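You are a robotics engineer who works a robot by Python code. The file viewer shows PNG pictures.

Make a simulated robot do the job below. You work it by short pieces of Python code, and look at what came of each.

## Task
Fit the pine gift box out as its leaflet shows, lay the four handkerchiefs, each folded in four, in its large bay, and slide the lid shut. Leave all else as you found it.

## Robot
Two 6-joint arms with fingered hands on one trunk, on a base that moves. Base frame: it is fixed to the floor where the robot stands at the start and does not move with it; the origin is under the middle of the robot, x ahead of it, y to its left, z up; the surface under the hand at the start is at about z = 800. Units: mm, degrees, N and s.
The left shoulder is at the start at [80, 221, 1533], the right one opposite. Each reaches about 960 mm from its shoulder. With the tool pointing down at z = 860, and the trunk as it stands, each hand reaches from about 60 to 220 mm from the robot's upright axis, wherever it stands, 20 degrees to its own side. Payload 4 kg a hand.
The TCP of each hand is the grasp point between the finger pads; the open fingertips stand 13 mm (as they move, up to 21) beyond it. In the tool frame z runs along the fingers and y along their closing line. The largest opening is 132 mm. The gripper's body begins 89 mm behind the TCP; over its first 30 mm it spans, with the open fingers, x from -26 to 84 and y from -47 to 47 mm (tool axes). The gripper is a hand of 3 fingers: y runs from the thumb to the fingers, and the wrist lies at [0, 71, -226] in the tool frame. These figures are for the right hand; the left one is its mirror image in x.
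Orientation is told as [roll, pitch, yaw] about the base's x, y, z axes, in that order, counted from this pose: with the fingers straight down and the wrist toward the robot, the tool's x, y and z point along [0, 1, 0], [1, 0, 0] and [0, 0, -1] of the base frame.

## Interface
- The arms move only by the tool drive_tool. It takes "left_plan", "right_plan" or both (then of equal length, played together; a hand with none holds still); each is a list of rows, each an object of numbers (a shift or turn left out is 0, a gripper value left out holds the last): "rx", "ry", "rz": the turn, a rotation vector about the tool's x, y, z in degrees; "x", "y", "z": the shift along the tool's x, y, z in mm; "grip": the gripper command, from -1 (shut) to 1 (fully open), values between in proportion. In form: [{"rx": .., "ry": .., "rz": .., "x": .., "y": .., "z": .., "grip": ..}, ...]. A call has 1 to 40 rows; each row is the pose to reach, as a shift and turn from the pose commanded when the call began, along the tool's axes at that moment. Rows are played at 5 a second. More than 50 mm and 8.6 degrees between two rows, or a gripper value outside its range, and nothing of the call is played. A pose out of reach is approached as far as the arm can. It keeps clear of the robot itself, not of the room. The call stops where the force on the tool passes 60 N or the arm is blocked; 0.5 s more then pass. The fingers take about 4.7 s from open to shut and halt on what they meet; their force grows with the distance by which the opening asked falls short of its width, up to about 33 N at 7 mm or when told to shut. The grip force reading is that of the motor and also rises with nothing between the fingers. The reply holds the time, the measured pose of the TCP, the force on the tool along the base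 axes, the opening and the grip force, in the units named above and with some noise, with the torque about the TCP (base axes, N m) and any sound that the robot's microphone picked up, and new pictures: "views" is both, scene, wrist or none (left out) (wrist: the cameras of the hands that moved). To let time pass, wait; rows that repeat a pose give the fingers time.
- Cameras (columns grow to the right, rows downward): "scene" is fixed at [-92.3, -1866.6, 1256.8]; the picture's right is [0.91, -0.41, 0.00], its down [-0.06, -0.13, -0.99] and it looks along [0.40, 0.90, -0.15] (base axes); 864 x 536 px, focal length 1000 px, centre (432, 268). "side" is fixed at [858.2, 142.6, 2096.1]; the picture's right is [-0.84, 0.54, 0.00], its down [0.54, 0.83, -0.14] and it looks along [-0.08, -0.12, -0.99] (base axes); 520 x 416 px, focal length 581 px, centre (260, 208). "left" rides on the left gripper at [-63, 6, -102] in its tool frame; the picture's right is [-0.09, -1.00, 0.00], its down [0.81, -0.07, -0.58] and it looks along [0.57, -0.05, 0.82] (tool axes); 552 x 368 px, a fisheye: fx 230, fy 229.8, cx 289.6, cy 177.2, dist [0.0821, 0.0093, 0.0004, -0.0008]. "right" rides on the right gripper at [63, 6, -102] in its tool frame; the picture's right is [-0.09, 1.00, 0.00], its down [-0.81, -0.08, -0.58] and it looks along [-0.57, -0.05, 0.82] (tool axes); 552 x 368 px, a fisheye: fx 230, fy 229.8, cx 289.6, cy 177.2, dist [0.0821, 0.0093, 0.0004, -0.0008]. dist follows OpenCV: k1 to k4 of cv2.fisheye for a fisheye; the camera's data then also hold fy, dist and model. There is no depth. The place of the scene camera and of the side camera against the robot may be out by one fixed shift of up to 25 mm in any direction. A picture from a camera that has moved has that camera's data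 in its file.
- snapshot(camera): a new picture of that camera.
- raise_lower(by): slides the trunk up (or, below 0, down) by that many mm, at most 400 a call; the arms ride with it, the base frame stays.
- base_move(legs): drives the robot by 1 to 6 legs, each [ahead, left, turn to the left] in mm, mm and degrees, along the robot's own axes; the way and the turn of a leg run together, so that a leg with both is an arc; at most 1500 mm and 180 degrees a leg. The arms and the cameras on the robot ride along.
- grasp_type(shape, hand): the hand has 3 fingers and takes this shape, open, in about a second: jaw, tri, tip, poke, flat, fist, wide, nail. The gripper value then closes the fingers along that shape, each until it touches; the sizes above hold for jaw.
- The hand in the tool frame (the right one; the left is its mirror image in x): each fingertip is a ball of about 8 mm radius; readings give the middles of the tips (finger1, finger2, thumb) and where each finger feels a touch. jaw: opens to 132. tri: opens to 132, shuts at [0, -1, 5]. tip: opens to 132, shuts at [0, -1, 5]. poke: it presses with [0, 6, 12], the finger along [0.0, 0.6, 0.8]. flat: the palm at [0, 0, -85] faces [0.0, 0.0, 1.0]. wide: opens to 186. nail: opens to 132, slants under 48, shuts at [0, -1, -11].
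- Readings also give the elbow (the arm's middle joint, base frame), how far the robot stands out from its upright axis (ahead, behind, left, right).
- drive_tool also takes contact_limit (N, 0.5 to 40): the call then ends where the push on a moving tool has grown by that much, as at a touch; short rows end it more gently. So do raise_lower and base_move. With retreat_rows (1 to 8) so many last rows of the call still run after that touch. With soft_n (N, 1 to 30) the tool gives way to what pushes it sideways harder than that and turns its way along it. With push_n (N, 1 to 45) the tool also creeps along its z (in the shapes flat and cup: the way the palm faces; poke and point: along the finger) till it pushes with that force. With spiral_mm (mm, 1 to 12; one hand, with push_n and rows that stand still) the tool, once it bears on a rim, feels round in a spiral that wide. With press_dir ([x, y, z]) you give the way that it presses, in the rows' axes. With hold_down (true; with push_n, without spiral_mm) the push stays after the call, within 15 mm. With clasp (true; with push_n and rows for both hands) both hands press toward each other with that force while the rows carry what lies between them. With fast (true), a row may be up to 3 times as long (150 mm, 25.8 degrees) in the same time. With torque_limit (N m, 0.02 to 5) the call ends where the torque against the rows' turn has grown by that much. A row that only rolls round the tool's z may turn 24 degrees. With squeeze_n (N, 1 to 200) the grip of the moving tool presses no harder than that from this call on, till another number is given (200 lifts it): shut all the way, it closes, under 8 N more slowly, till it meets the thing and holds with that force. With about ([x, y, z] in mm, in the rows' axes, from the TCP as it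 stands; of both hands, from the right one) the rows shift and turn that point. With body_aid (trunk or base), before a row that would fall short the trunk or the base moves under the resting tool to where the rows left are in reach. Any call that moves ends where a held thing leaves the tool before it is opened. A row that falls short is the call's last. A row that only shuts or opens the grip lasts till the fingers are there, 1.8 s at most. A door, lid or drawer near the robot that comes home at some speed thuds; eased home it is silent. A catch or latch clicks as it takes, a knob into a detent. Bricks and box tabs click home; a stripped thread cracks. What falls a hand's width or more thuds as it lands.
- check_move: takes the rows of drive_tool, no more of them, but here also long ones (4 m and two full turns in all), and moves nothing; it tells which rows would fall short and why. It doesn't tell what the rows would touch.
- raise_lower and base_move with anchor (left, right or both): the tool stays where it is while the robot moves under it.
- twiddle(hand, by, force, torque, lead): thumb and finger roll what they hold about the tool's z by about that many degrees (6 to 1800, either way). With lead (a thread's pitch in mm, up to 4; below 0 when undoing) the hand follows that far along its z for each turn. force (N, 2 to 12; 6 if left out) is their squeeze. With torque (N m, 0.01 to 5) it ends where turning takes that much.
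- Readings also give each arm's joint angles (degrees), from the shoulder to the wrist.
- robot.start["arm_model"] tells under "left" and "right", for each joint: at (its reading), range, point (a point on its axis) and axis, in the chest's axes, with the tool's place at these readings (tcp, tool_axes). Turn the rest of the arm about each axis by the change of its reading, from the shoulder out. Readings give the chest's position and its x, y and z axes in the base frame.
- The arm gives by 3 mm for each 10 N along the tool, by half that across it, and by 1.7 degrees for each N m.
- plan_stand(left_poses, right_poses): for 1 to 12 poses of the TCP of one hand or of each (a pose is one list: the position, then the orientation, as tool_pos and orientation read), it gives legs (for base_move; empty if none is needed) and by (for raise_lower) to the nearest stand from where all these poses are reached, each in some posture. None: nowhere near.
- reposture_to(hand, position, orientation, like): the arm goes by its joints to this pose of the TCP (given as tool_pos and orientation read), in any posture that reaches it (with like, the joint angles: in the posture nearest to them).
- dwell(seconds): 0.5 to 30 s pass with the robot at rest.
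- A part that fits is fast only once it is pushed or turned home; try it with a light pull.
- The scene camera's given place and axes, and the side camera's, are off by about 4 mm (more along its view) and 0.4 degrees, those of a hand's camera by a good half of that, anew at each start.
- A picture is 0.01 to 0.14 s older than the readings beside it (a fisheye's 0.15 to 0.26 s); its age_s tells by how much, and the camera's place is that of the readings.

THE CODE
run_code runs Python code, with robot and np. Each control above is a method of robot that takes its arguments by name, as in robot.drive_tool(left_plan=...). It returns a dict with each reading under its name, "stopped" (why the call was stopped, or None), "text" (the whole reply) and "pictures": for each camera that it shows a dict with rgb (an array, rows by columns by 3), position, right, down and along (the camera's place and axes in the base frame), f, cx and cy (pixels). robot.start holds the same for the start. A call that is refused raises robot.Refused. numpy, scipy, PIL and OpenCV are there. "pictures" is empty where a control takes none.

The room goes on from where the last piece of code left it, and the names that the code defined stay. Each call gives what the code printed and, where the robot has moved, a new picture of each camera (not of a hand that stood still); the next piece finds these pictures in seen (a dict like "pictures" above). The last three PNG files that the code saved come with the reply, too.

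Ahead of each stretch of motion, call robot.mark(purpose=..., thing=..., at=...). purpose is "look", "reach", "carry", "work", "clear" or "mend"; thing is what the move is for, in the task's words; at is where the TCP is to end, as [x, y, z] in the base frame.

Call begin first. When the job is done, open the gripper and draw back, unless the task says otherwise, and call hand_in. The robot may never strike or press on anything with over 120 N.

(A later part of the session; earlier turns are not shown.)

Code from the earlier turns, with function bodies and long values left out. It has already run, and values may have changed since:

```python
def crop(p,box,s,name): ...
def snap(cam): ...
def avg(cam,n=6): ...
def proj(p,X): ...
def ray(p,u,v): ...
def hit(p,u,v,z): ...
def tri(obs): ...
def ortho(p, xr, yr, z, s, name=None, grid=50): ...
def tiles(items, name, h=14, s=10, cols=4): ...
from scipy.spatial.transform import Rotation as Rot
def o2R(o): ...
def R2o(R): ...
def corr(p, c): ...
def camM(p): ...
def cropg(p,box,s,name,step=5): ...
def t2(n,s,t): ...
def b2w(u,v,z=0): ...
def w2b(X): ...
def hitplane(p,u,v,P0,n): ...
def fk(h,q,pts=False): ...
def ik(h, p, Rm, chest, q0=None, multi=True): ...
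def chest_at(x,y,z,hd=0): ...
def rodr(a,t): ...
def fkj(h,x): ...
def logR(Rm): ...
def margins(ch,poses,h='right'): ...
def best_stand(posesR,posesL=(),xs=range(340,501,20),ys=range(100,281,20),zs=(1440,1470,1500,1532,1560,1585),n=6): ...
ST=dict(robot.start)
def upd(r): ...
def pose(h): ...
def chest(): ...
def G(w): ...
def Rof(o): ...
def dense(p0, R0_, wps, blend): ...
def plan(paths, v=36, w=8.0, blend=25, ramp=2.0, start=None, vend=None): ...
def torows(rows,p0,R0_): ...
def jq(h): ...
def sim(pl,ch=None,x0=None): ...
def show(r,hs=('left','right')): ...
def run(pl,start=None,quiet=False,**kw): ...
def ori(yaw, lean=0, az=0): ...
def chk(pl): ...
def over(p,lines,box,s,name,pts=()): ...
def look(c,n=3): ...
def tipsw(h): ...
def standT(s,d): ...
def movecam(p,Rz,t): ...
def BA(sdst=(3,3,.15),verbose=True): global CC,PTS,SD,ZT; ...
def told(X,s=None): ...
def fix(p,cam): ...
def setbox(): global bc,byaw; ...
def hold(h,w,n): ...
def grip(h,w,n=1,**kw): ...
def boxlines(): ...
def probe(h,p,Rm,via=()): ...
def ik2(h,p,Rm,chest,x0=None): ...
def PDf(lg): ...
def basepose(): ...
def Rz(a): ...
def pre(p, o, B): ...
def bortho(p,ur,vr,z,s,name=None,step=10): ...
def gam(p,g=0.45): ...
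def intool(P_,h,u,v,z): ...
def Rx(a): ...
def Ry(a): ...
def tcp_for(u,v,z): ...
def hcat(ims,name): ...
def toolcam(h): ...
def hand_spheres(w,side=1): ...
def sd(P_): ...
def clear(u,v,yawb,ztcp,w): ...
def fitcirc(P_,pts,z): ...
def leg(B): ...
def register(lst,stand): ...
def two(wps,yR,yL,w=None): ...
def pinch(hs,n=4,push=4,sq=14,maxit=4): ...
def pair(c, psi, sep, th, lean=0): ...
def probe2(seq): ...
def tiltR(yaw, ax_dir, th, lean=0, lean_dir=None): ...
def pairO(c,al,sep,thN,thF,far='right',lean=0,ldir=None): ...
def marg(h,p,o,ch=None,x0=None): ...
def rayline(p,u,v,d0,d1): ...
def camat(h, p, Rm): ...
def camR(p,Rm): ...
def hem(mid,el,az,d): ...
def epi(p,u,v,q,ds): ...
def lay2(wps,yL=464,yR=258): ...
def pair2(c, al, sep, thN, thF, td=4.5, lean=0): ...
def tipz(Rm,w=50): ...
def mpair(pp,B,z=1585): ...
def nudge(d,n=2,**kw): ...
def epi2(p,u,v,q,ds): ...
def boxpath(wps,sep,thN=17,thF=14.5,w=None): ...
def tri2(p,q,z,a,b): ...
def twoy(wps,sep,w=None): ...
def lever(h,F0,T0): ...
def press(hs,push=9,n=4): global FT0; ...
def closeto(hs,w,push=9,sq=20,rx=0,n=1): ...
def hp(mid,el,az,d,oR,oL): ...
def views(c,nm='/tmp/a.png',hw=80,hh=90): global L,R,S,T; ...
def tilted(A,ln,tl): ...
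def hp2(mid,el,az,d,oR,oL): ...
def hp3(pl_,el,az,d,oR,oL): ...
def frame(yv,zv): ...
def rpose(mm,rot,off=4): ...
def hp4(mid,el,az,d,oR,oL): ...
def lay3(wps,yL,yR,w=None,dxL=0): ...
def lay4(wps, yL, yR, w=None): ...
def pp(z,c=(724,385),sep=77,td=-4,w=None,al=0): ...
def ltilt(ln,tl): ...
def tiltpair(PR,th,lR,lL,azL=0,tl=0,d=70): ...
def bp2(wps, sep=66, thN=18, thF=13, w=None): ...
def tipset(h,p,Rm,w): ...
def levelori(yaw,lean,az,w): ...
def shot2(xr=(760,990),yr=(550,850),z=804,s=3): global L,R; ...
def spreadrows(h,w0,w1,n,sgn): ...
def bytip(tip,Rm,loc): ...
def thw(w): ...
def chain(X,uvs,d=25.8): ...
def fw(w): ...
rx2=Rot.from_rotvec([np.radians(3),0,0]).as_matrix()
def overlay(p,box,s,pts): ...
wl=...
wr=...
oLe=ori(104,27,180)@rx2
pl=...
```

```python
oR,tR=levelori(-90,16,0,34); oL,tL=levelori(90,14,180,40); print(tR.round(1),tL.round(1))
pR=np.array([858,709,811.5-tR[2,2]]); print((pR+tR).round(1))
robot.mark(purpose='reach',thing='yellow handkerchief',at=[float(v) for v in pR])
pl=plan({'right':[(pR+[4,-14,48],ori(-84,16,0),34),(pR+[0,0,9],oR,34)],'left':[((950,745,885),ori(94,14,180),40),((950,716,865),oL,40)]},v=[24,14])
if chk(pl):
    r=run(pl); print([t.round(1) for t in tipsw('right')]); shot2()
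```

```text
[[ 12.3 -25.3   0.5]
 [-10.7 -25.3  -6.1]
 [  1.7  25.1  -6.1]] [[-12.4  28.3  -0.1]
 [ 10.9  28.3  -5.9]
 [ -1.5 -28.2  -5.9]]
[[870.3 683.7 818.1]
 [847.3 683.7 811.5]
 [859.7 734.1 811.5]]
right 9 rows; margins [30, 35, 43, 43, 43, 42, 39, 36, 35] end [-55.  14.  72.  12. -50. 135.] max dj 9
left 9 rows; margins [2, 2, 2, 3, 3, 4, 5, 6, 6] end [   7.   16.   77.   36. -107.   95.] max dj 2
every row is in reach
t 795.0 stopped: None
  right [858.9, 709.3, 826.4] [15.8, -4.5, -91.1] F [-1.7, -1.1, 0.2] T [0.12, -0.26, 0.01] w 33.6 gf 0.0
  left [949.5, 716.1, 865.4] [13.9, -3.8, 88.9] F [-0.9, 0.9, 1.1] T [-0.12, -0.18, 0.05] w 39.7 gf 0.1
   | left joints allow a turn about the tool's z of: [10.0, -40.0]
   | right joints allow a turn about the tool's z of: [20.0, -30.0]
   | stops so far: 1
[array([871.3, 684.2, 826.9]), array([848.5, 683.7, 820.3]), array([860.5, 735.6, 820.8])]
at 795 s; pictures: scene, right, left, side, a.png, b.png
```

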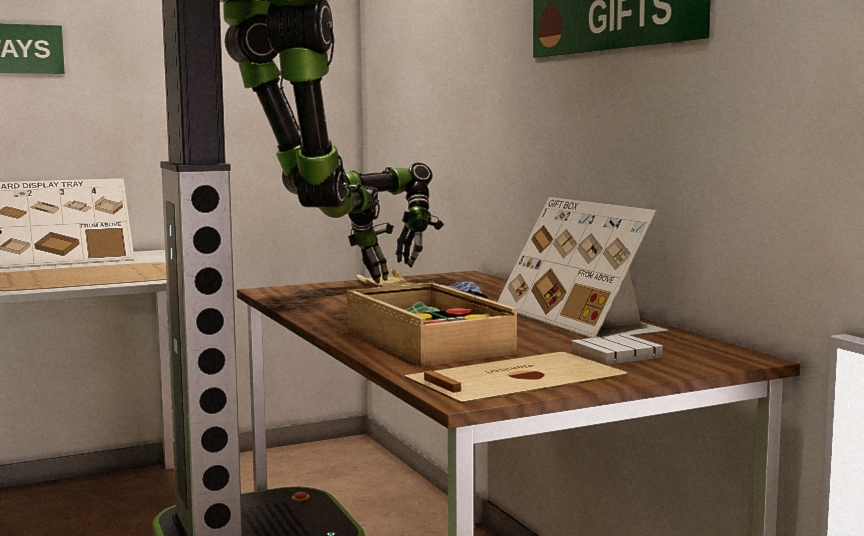

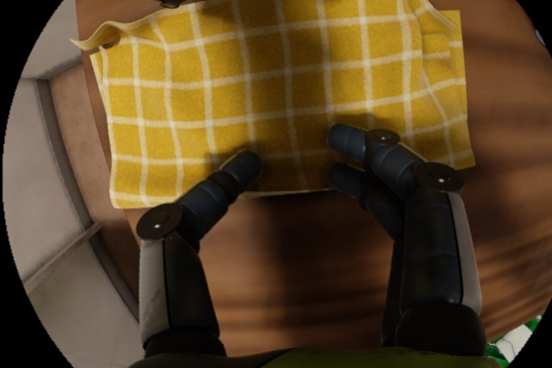

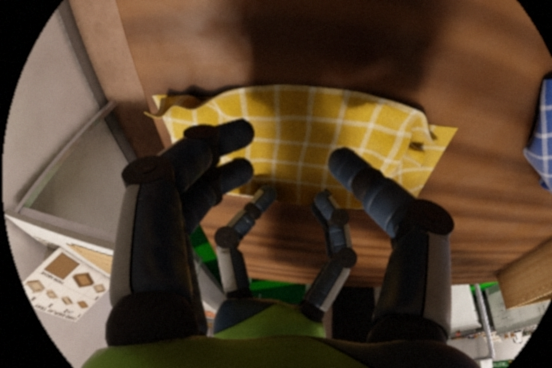

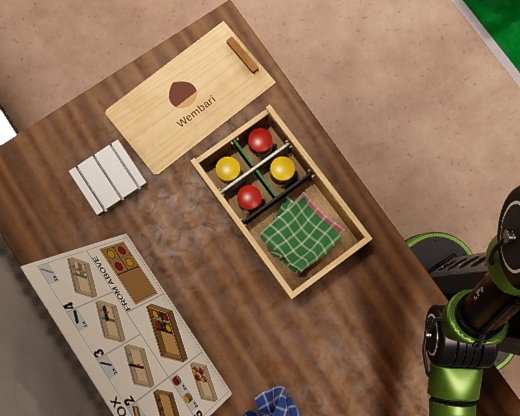

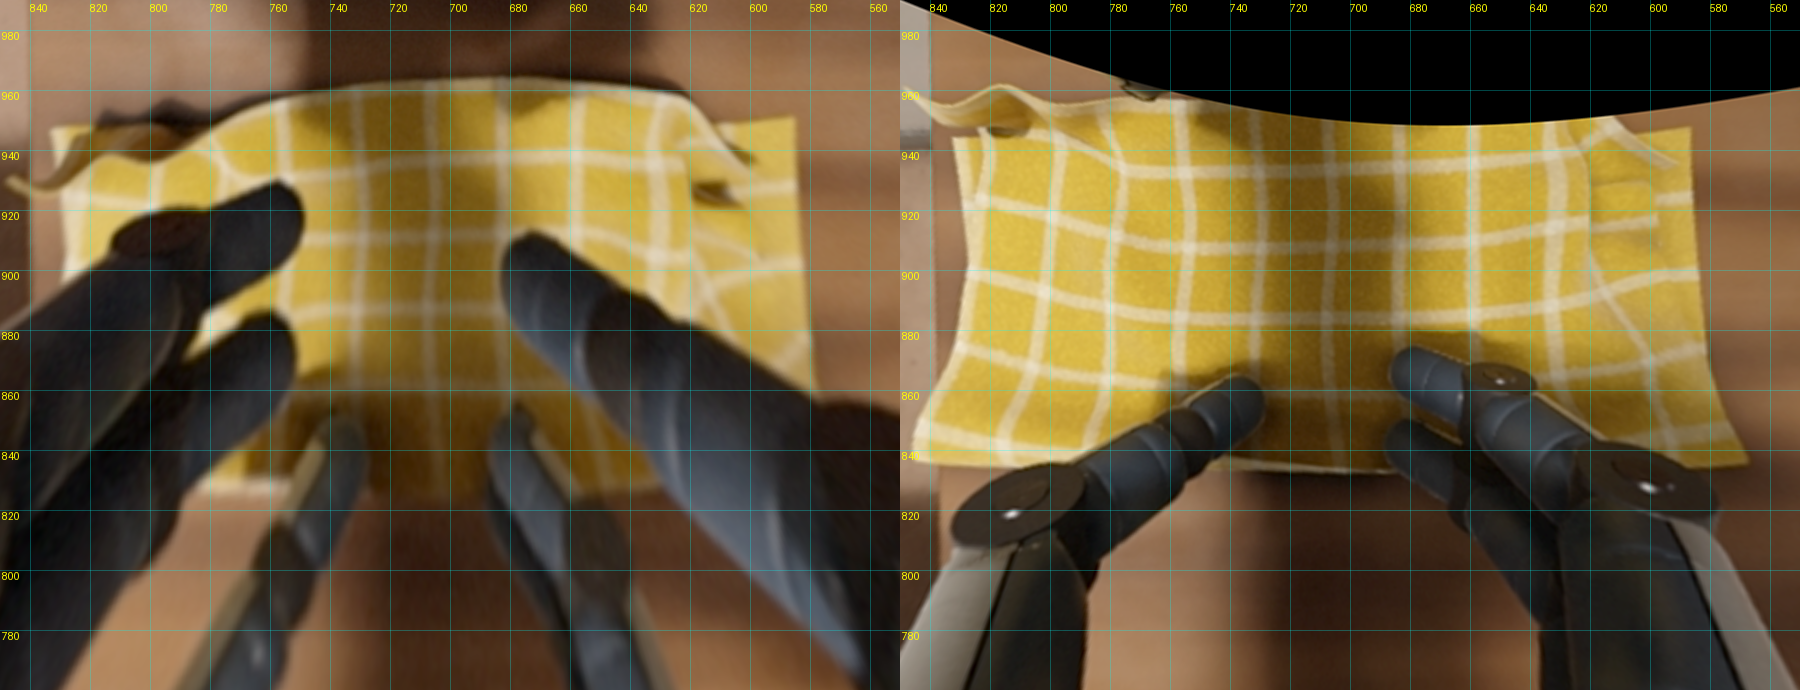

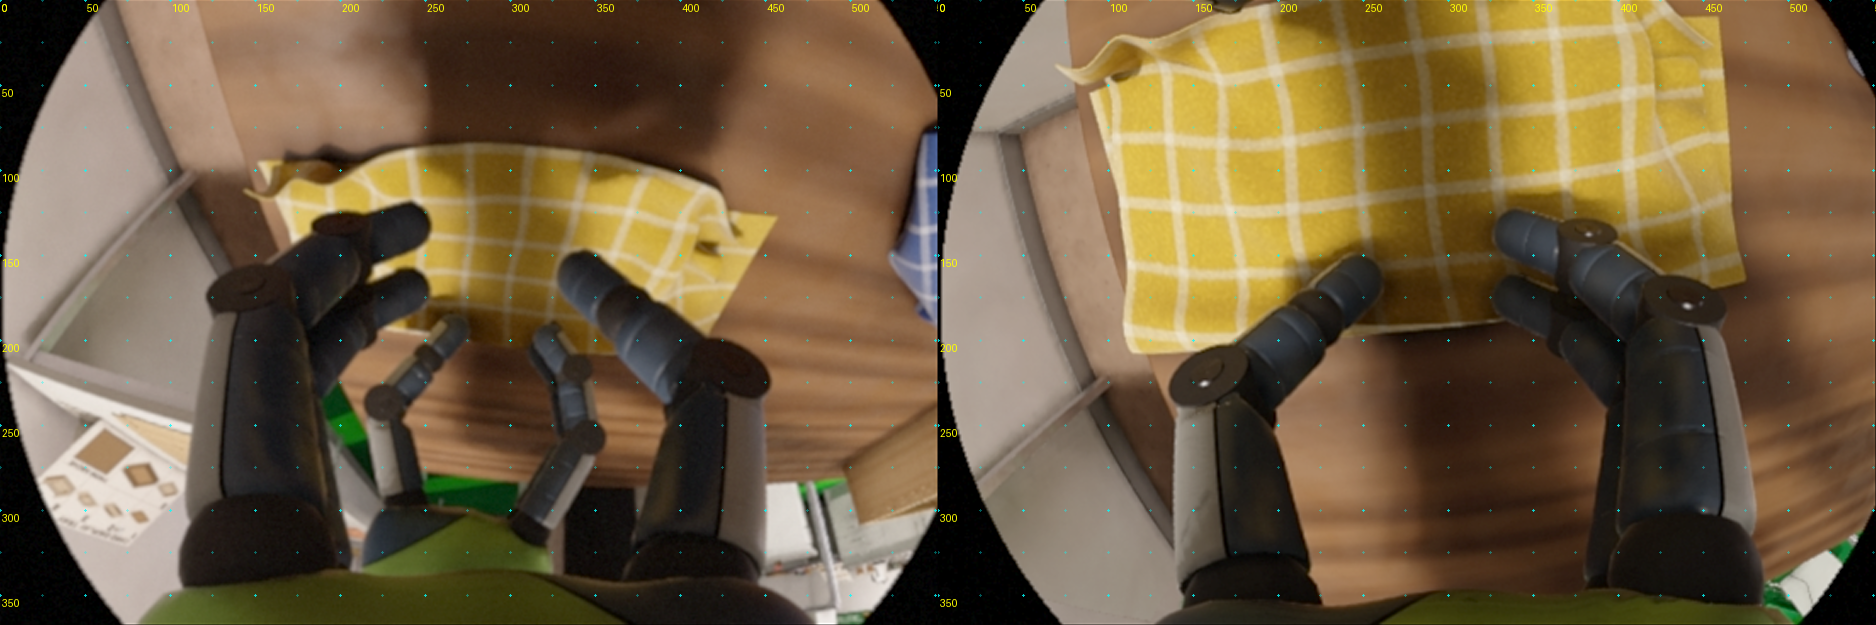

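```python
robot.mark(purpose='work',thing='yellow handkerchief',at=[858,707,816])
pl=plan({'right':[(pR+[0,-2.5,0.5],oR@Rot.from_rotvec([np.radians(0.8),0,0]).as_matrix(),None)]},v=5,ramp=0.5); r=run(pl,quiet=True)
r=press(['right'],push=9,n=3); print([t.round(1) for t in tipsw('right')])
```

```text
right z 816.2 Fz, lever x, lever y(+fingers) (8.0, -8, -31) [None, [-15.8, 23.7, 14.4], [-4.9, -27.1, 13.9]] [[12.0, 24.8, 4.9], [-11.7, 25.2, 5.1], [-0.3, -24.7, 4.7]]
[array([871.3, 682.2, 816.4]), array([848.5, 681.8, 809.7]), array([860.2, 731.6, 810.1])]
at 797 s; pictures: scene, right, side
```

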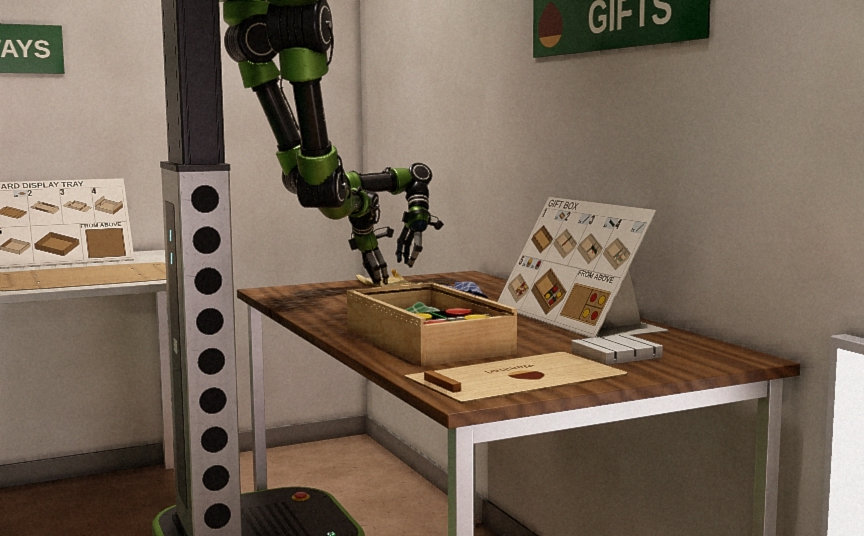

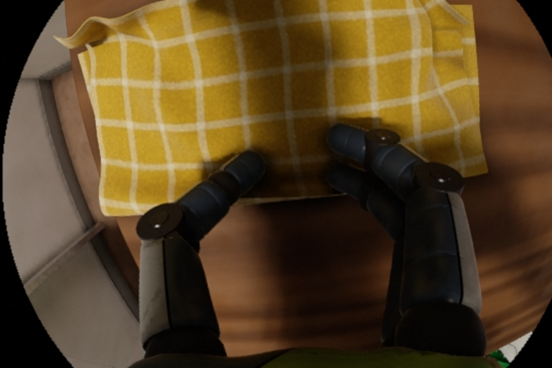

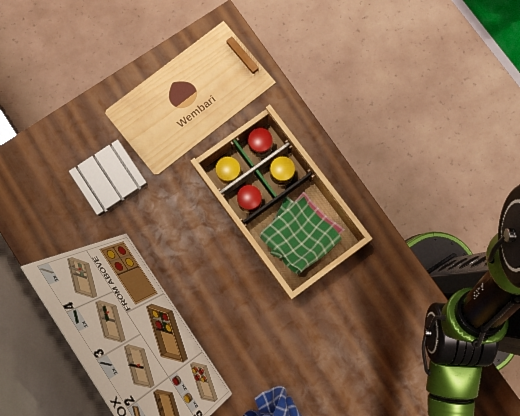

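```python
r=closeto(['right'],0,9,20,n=4)
if ST['right_finger_force']<8: r=closeto(['right'],0,8,20,n=3)
shot2()
```

```text
right z 817.0 w 0.0 gf 20.0 (8.3, -2, -13) [None, [-15.0, 7.2, 12.6], None] [[12.2, 1.8, 4.7], [-12.0, 9.7, 4.9], [0.1, -0.4, 3.6]]
at 801 s; pictures: scene, right, side, a.png, b.png
```

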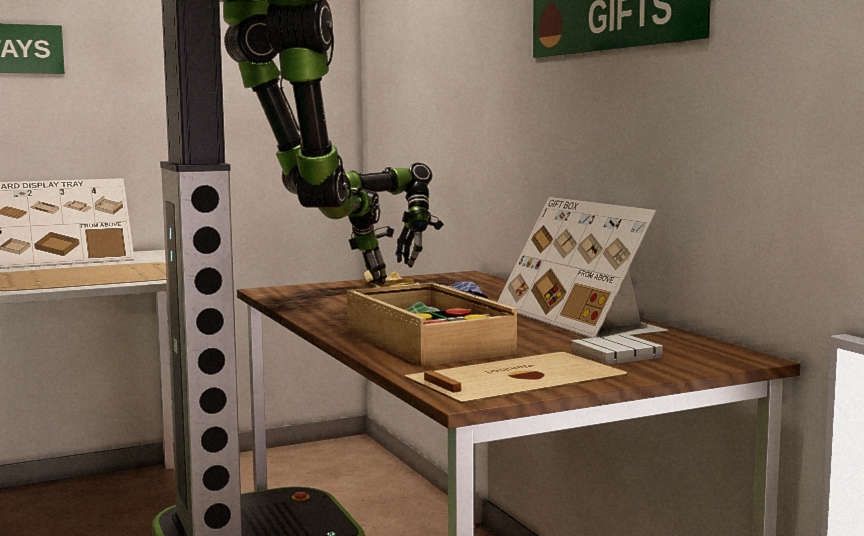

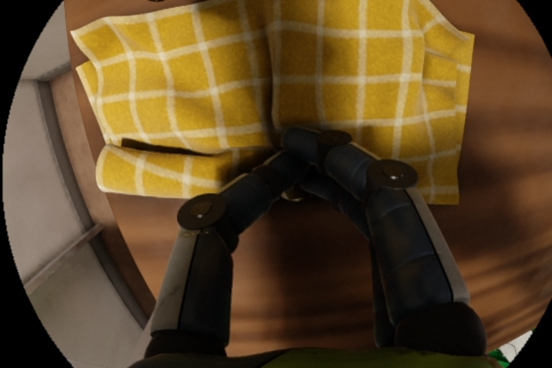

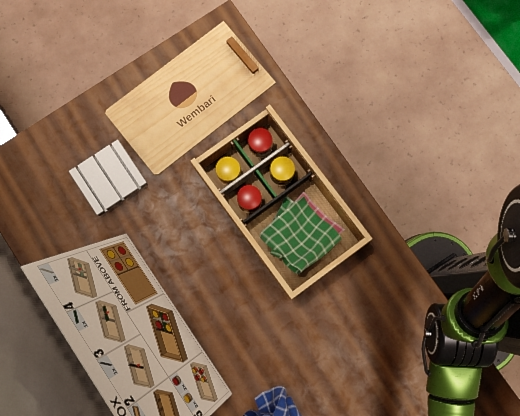

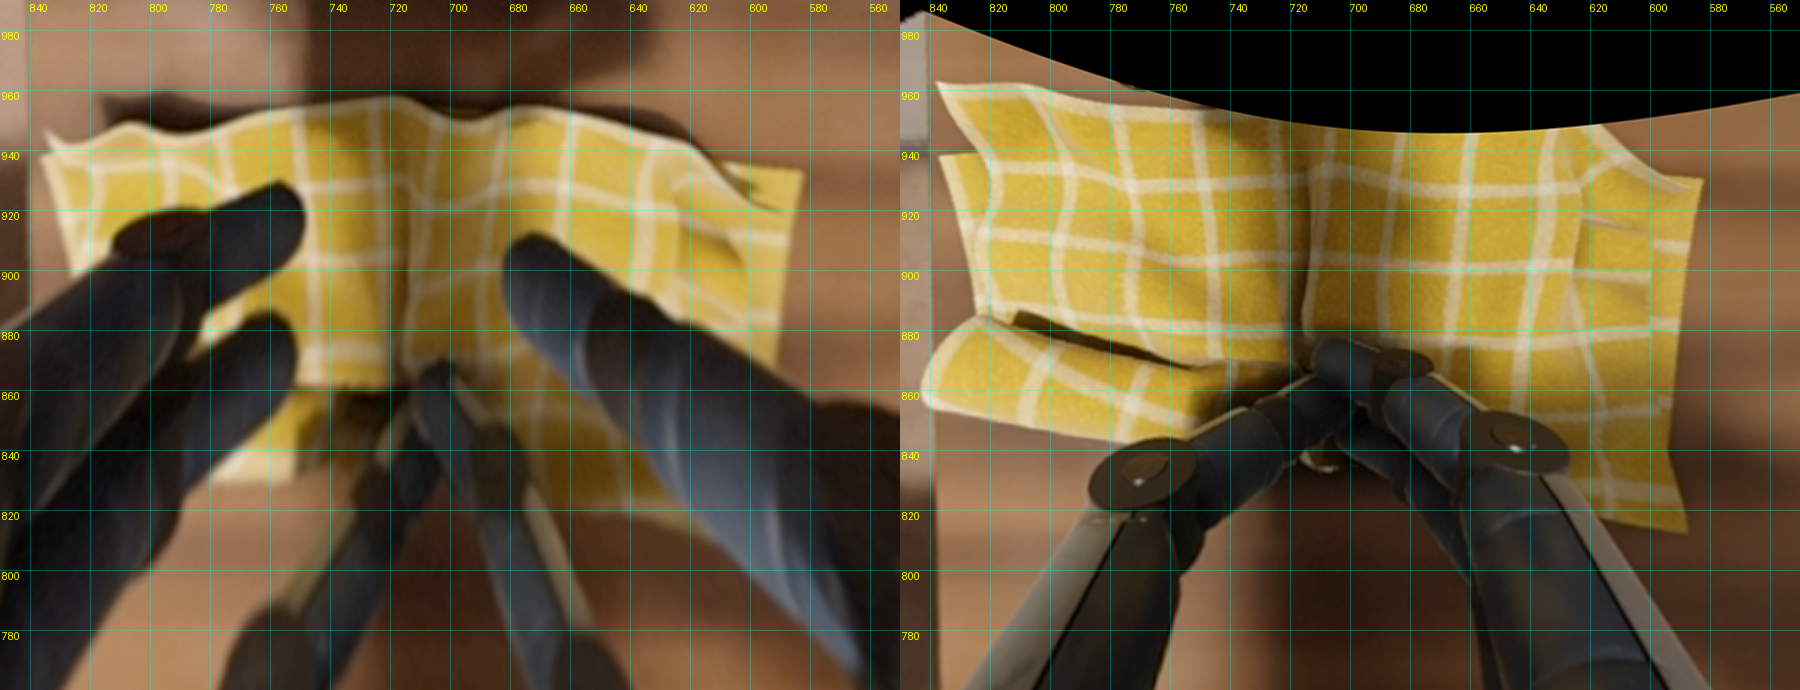

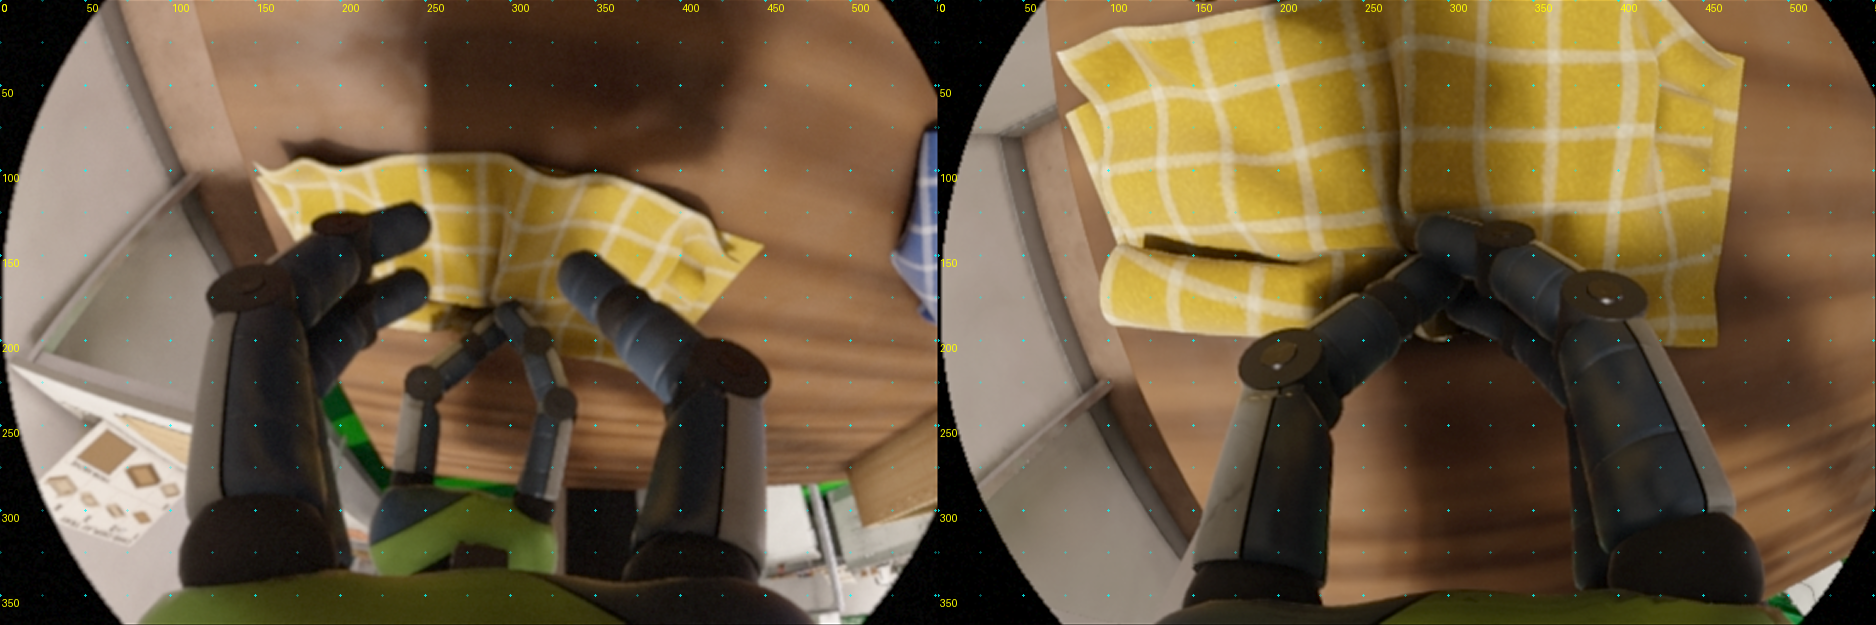

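```python
robot.mark(purpose='mend',thing='yellow handkerchief',at=[858,707,826])
p0,R0=pose('right')
rows=[{'z':-1.6,'grip':G(w)} for w in (0.5,6,12,18,24,30,36,40)]
rows[0]['grip']=-1
pL0,RL0=pose('left'); t=RL0.T@np.array([60,6,0.])
rl=[{'x':float(t[0]*k/8),'y':float(t[1]*k/8),'z':float(t[2]*k/8)} for k in range(1,9)]
r=upd(robot.drive_tool(right_plan=rows,left_plan=rl)); show(r); print([t.round(1) for t in tipsw('right')]); shot2()
```

```text
t 803.0 stopped: None
  left [1009.2, 722.1, 865.1] [13.9, -3.8, 88.8] F [-0.9, 1.0, 1.0] T [-0.15, -0.19, 0.05] w 39.7 gf 0.0
  right [859.1, 706.4, 814.8] [16.0, -3.9, -91.1] F [-1.8, -1.5, 1.1] T [0.1, -0.27, 0.0] w 31.4 gf 11.6
   | left joints allow a turn about the tool's z of: [20.0, -70.0]
   | right joints allow a turn about the tool's z of: [20.0, -50.0]
   | stops so far: 1
[array([871. , 691.5, 816.8]), array([848.2, 680.8, 811.3]), array([859.3, 722.1, 812.8])]
at 804 s; pictures: scene, right, left, side, a.png, b.png
```

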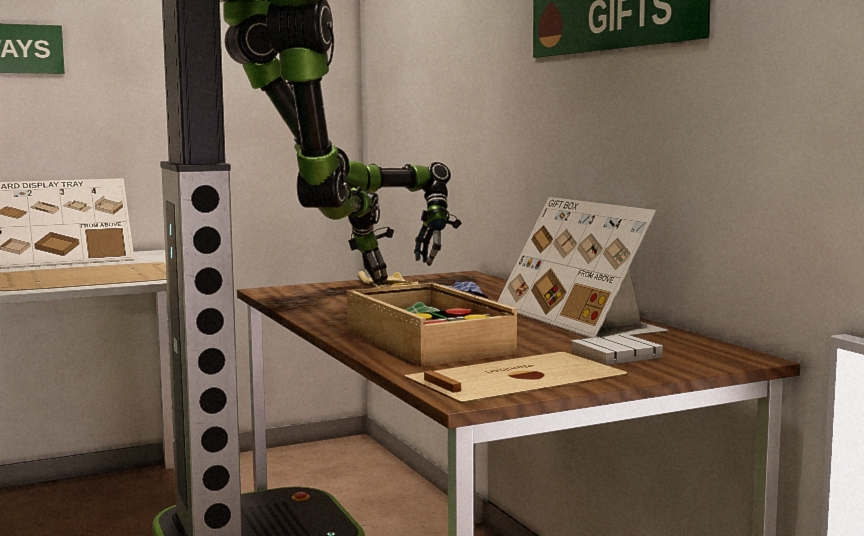

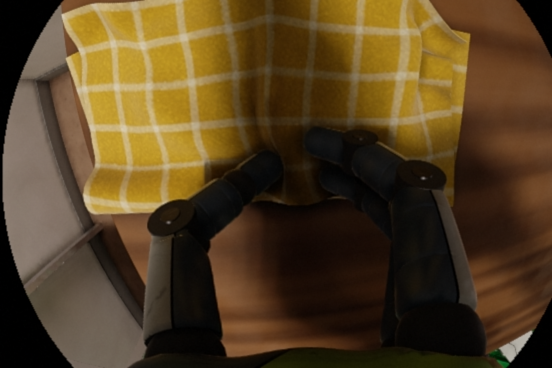

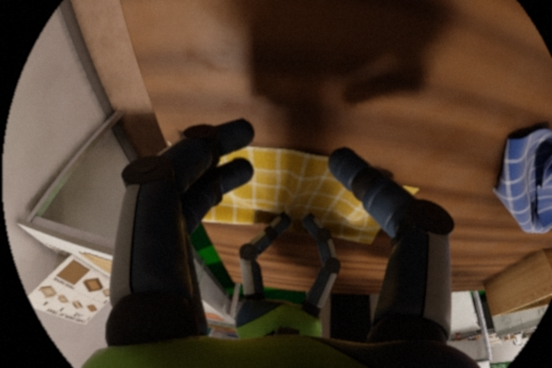

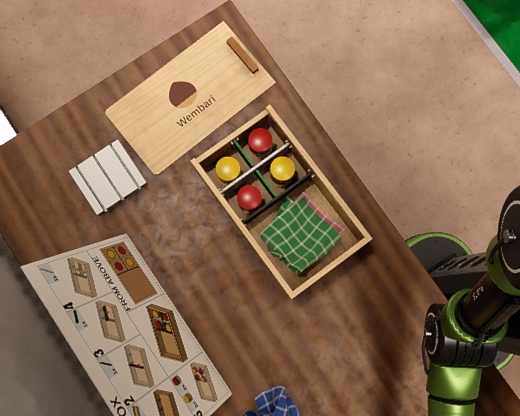

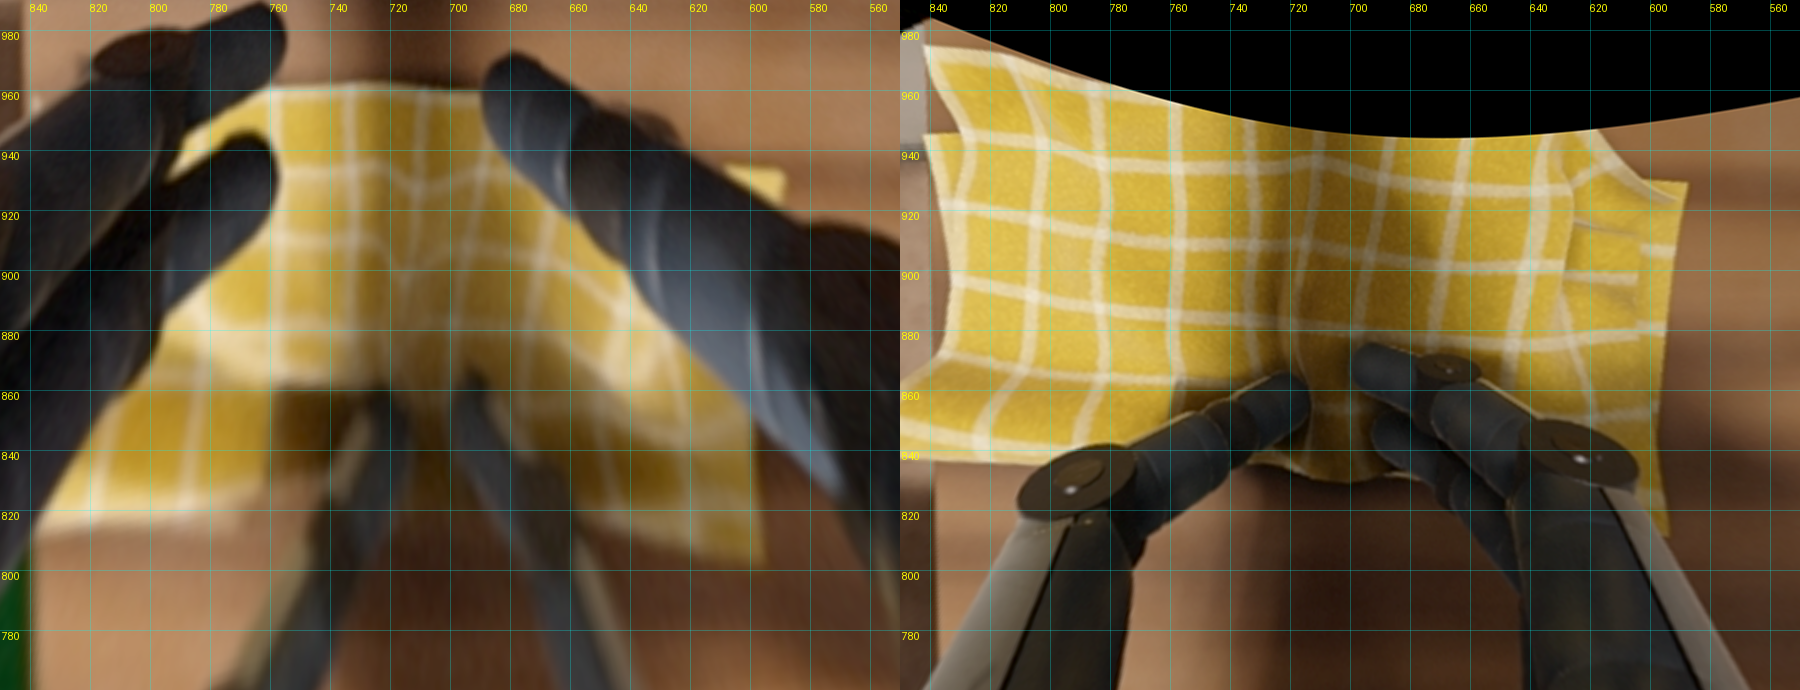

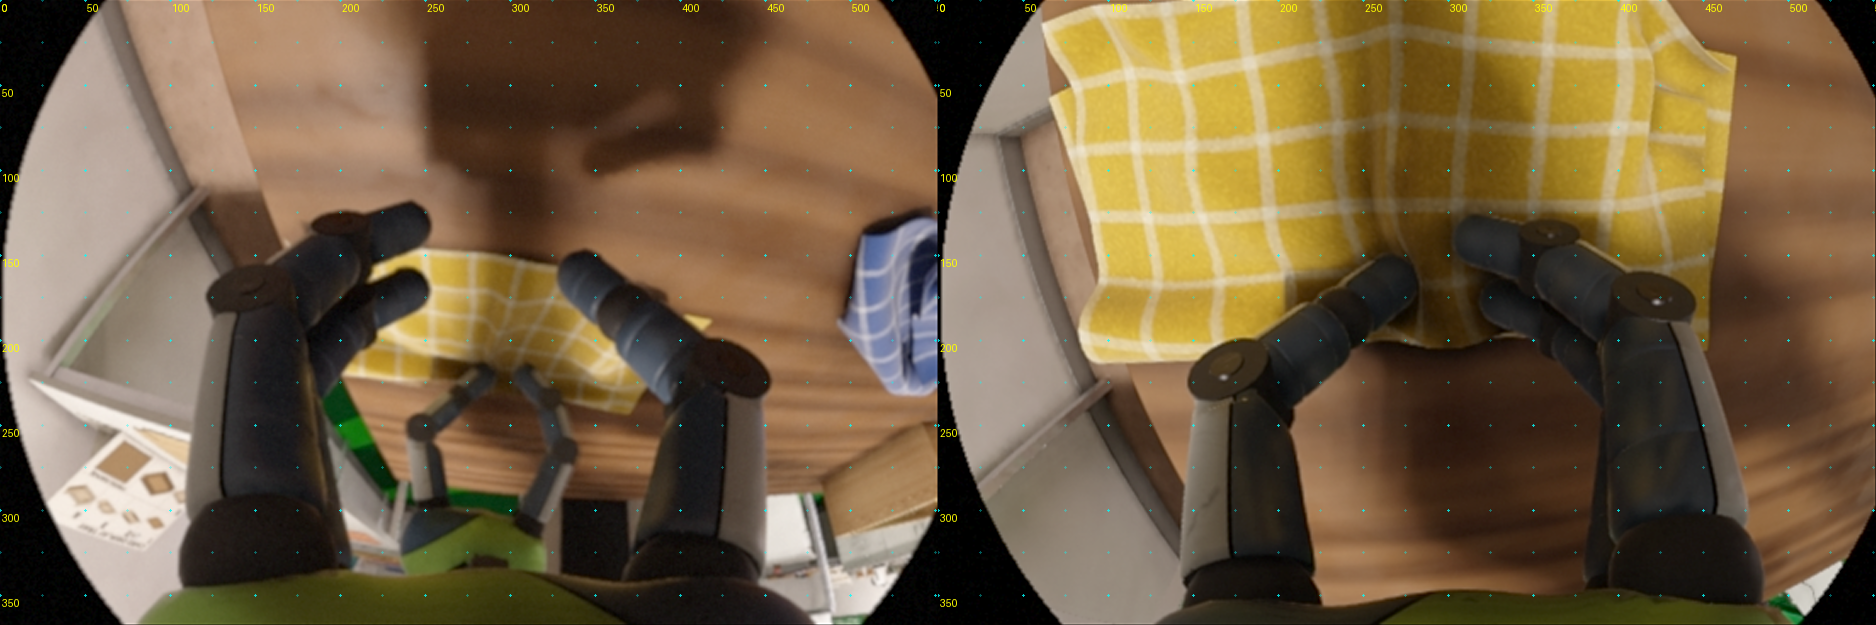

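```python
oR=ori(-94,0,0); pR=np.array([857,716,821.])
p0,R0=pose('right')
r=nudge({'right':(0,0,12)},n=2)
pl=plan({'right':[((857,715,830),ori(-93,4,0),40),(pR,oR,40)]},v=[8,6],w=4,blend=3)
if chk(pl):
    r=run(pl); print([t.round(1) for t in tipsw('right')]); shot2()
```

```text
t 804.6 stopped: None
  right [858.3, 705.7, 826.3] [16.0, -4.0, -91.1] F [-0.8, -1.5, -0.4] T [0.18, -0.14, 0.01] w 39.4 gf 0.1
   | right joints allow a turn about the tool's z of: [20.0, -40.0]
   | stops so far: 1
right 7 rows; margins [36, 37, 37, 38, 38, 39, 39] end [-49.  19.  65.  29. -54. 131.] max dj 4
every row is in reach
t 806.4 stopped: None
  right [857.8, 716.1, 820.7] [0.0, 0.0, -94.3] F [0.3, 0.0, 0.7] T [-0.04, 0.05, 0.0] w 40.6 gf 0.1
   | right joints allow a turn about the tool's z of: [20.0, -70.0]
   | stops so far: 1
[array([867.9, 688.7, 815.5]), array([843.8, 689.5, 815.7]), array([859.7, 744.8, 816.4])]
at 806 s; pictures: scene, right, side, a.png, b.png
```

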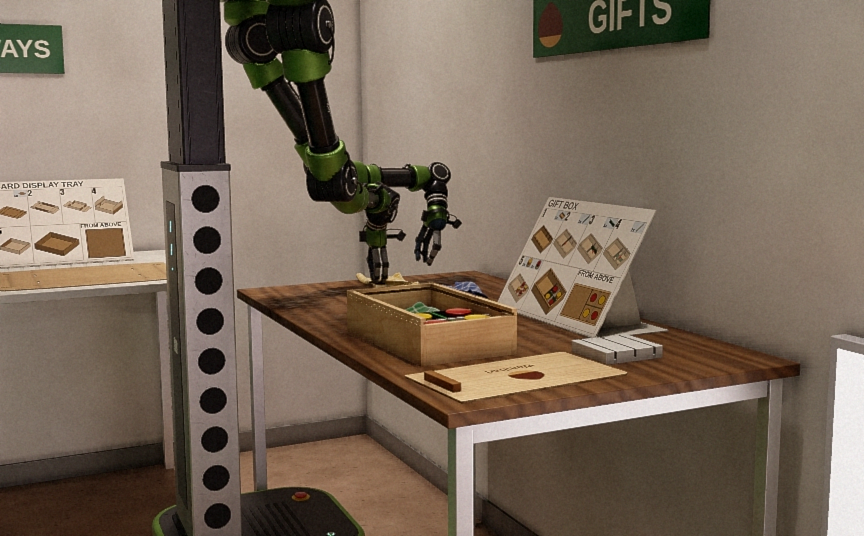

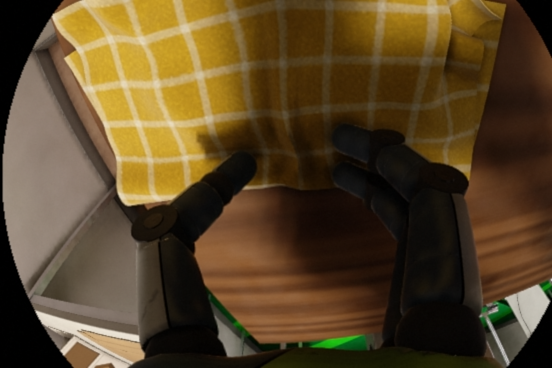

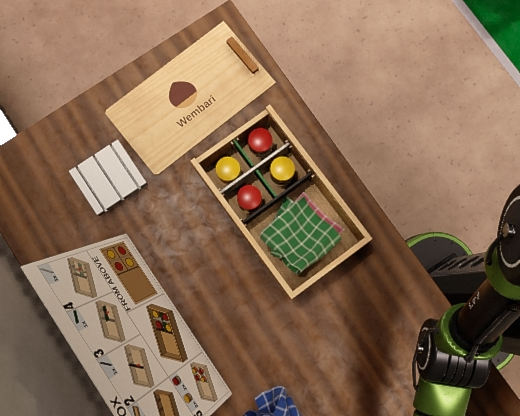

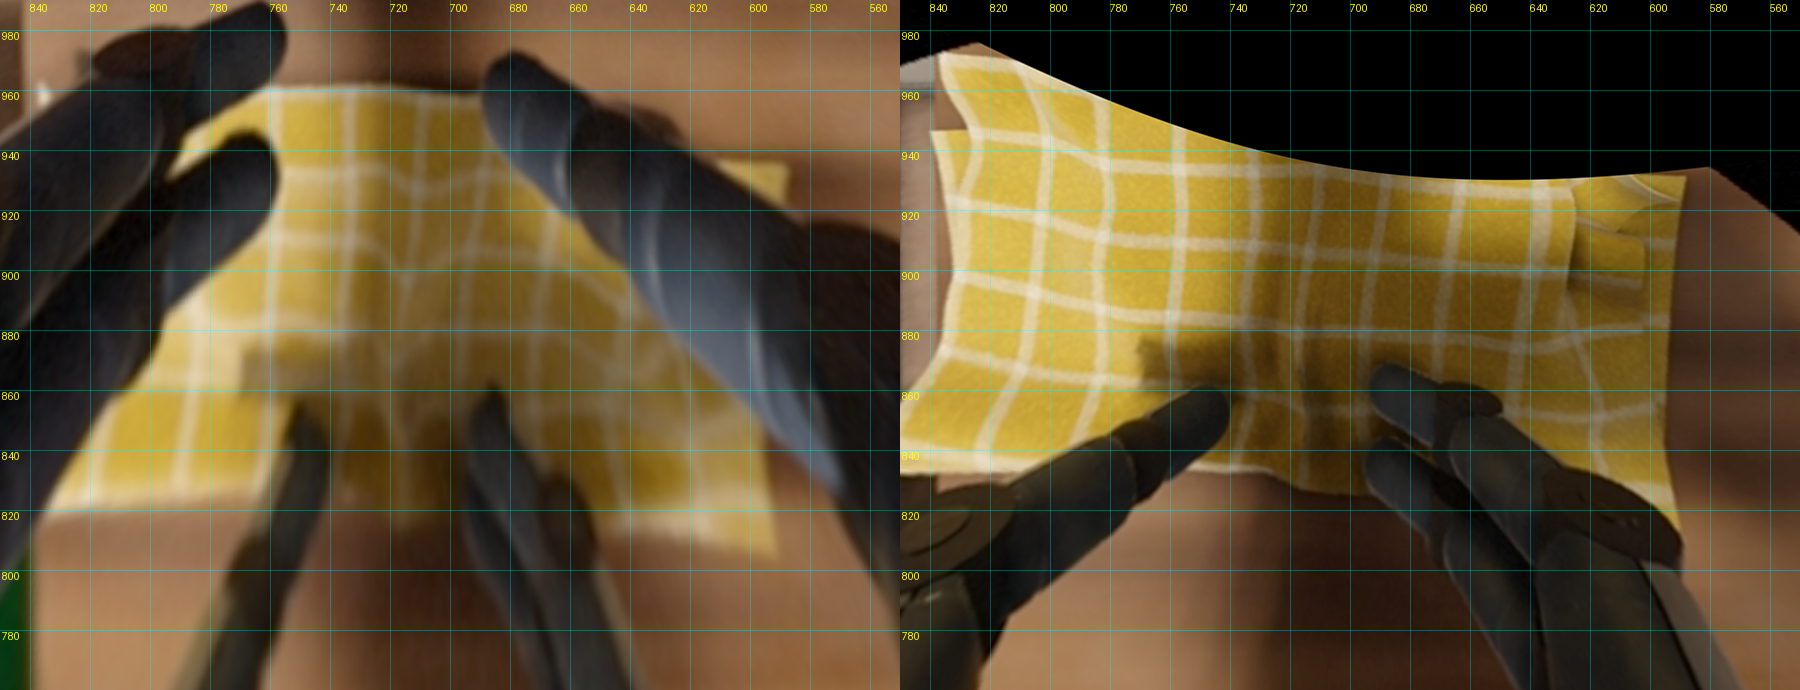

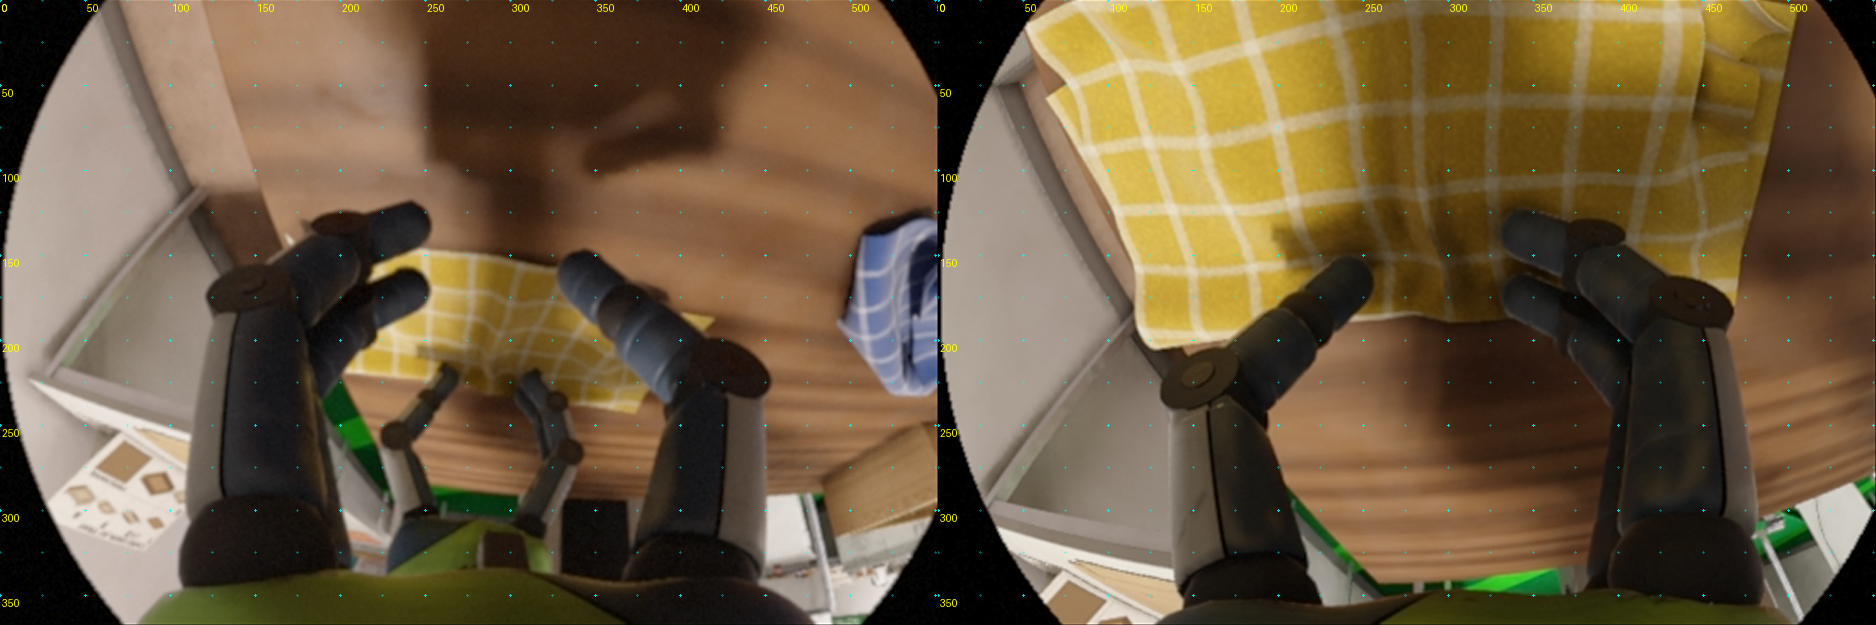

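```python
robot.mark(purpose='work',thing='yellow handkerchief',at=[856,717,815])
pl=plan({'right':[(pR+[-1.5,0.7,-4.5],oR@Rot.from_rotvec([np.radians(0.8),0,0]).as_matrix(),None)]},v=5,ramp=0.01); r=run(pl,quiet=True)
r=press(['right'],push=9,n=3)
r=closeto(['right'],0,9,22,n=5)
if ST['right_finger_force']<8: r=closeto(['right'],0,8,22,n=3)
shot2()
```

```text
right z 814.7 Fz, lever x, lever y(+fingers) (7.1, -15, 19) None [[11.8, 27.9, 5.4], [-12.0, 27.6, 5.0], [-0.3, -28.8, 4.3]]
right z 814.6 w 0.0 gf 22.0 (8.1, -6, 7) None [[11.7, 8.2, 4.7], [-11.2, 8.3, 4.7], [-0.8, -7.5, 4.2]]
at 812 s; pictures: scene, right, side, a.png, b.png
```

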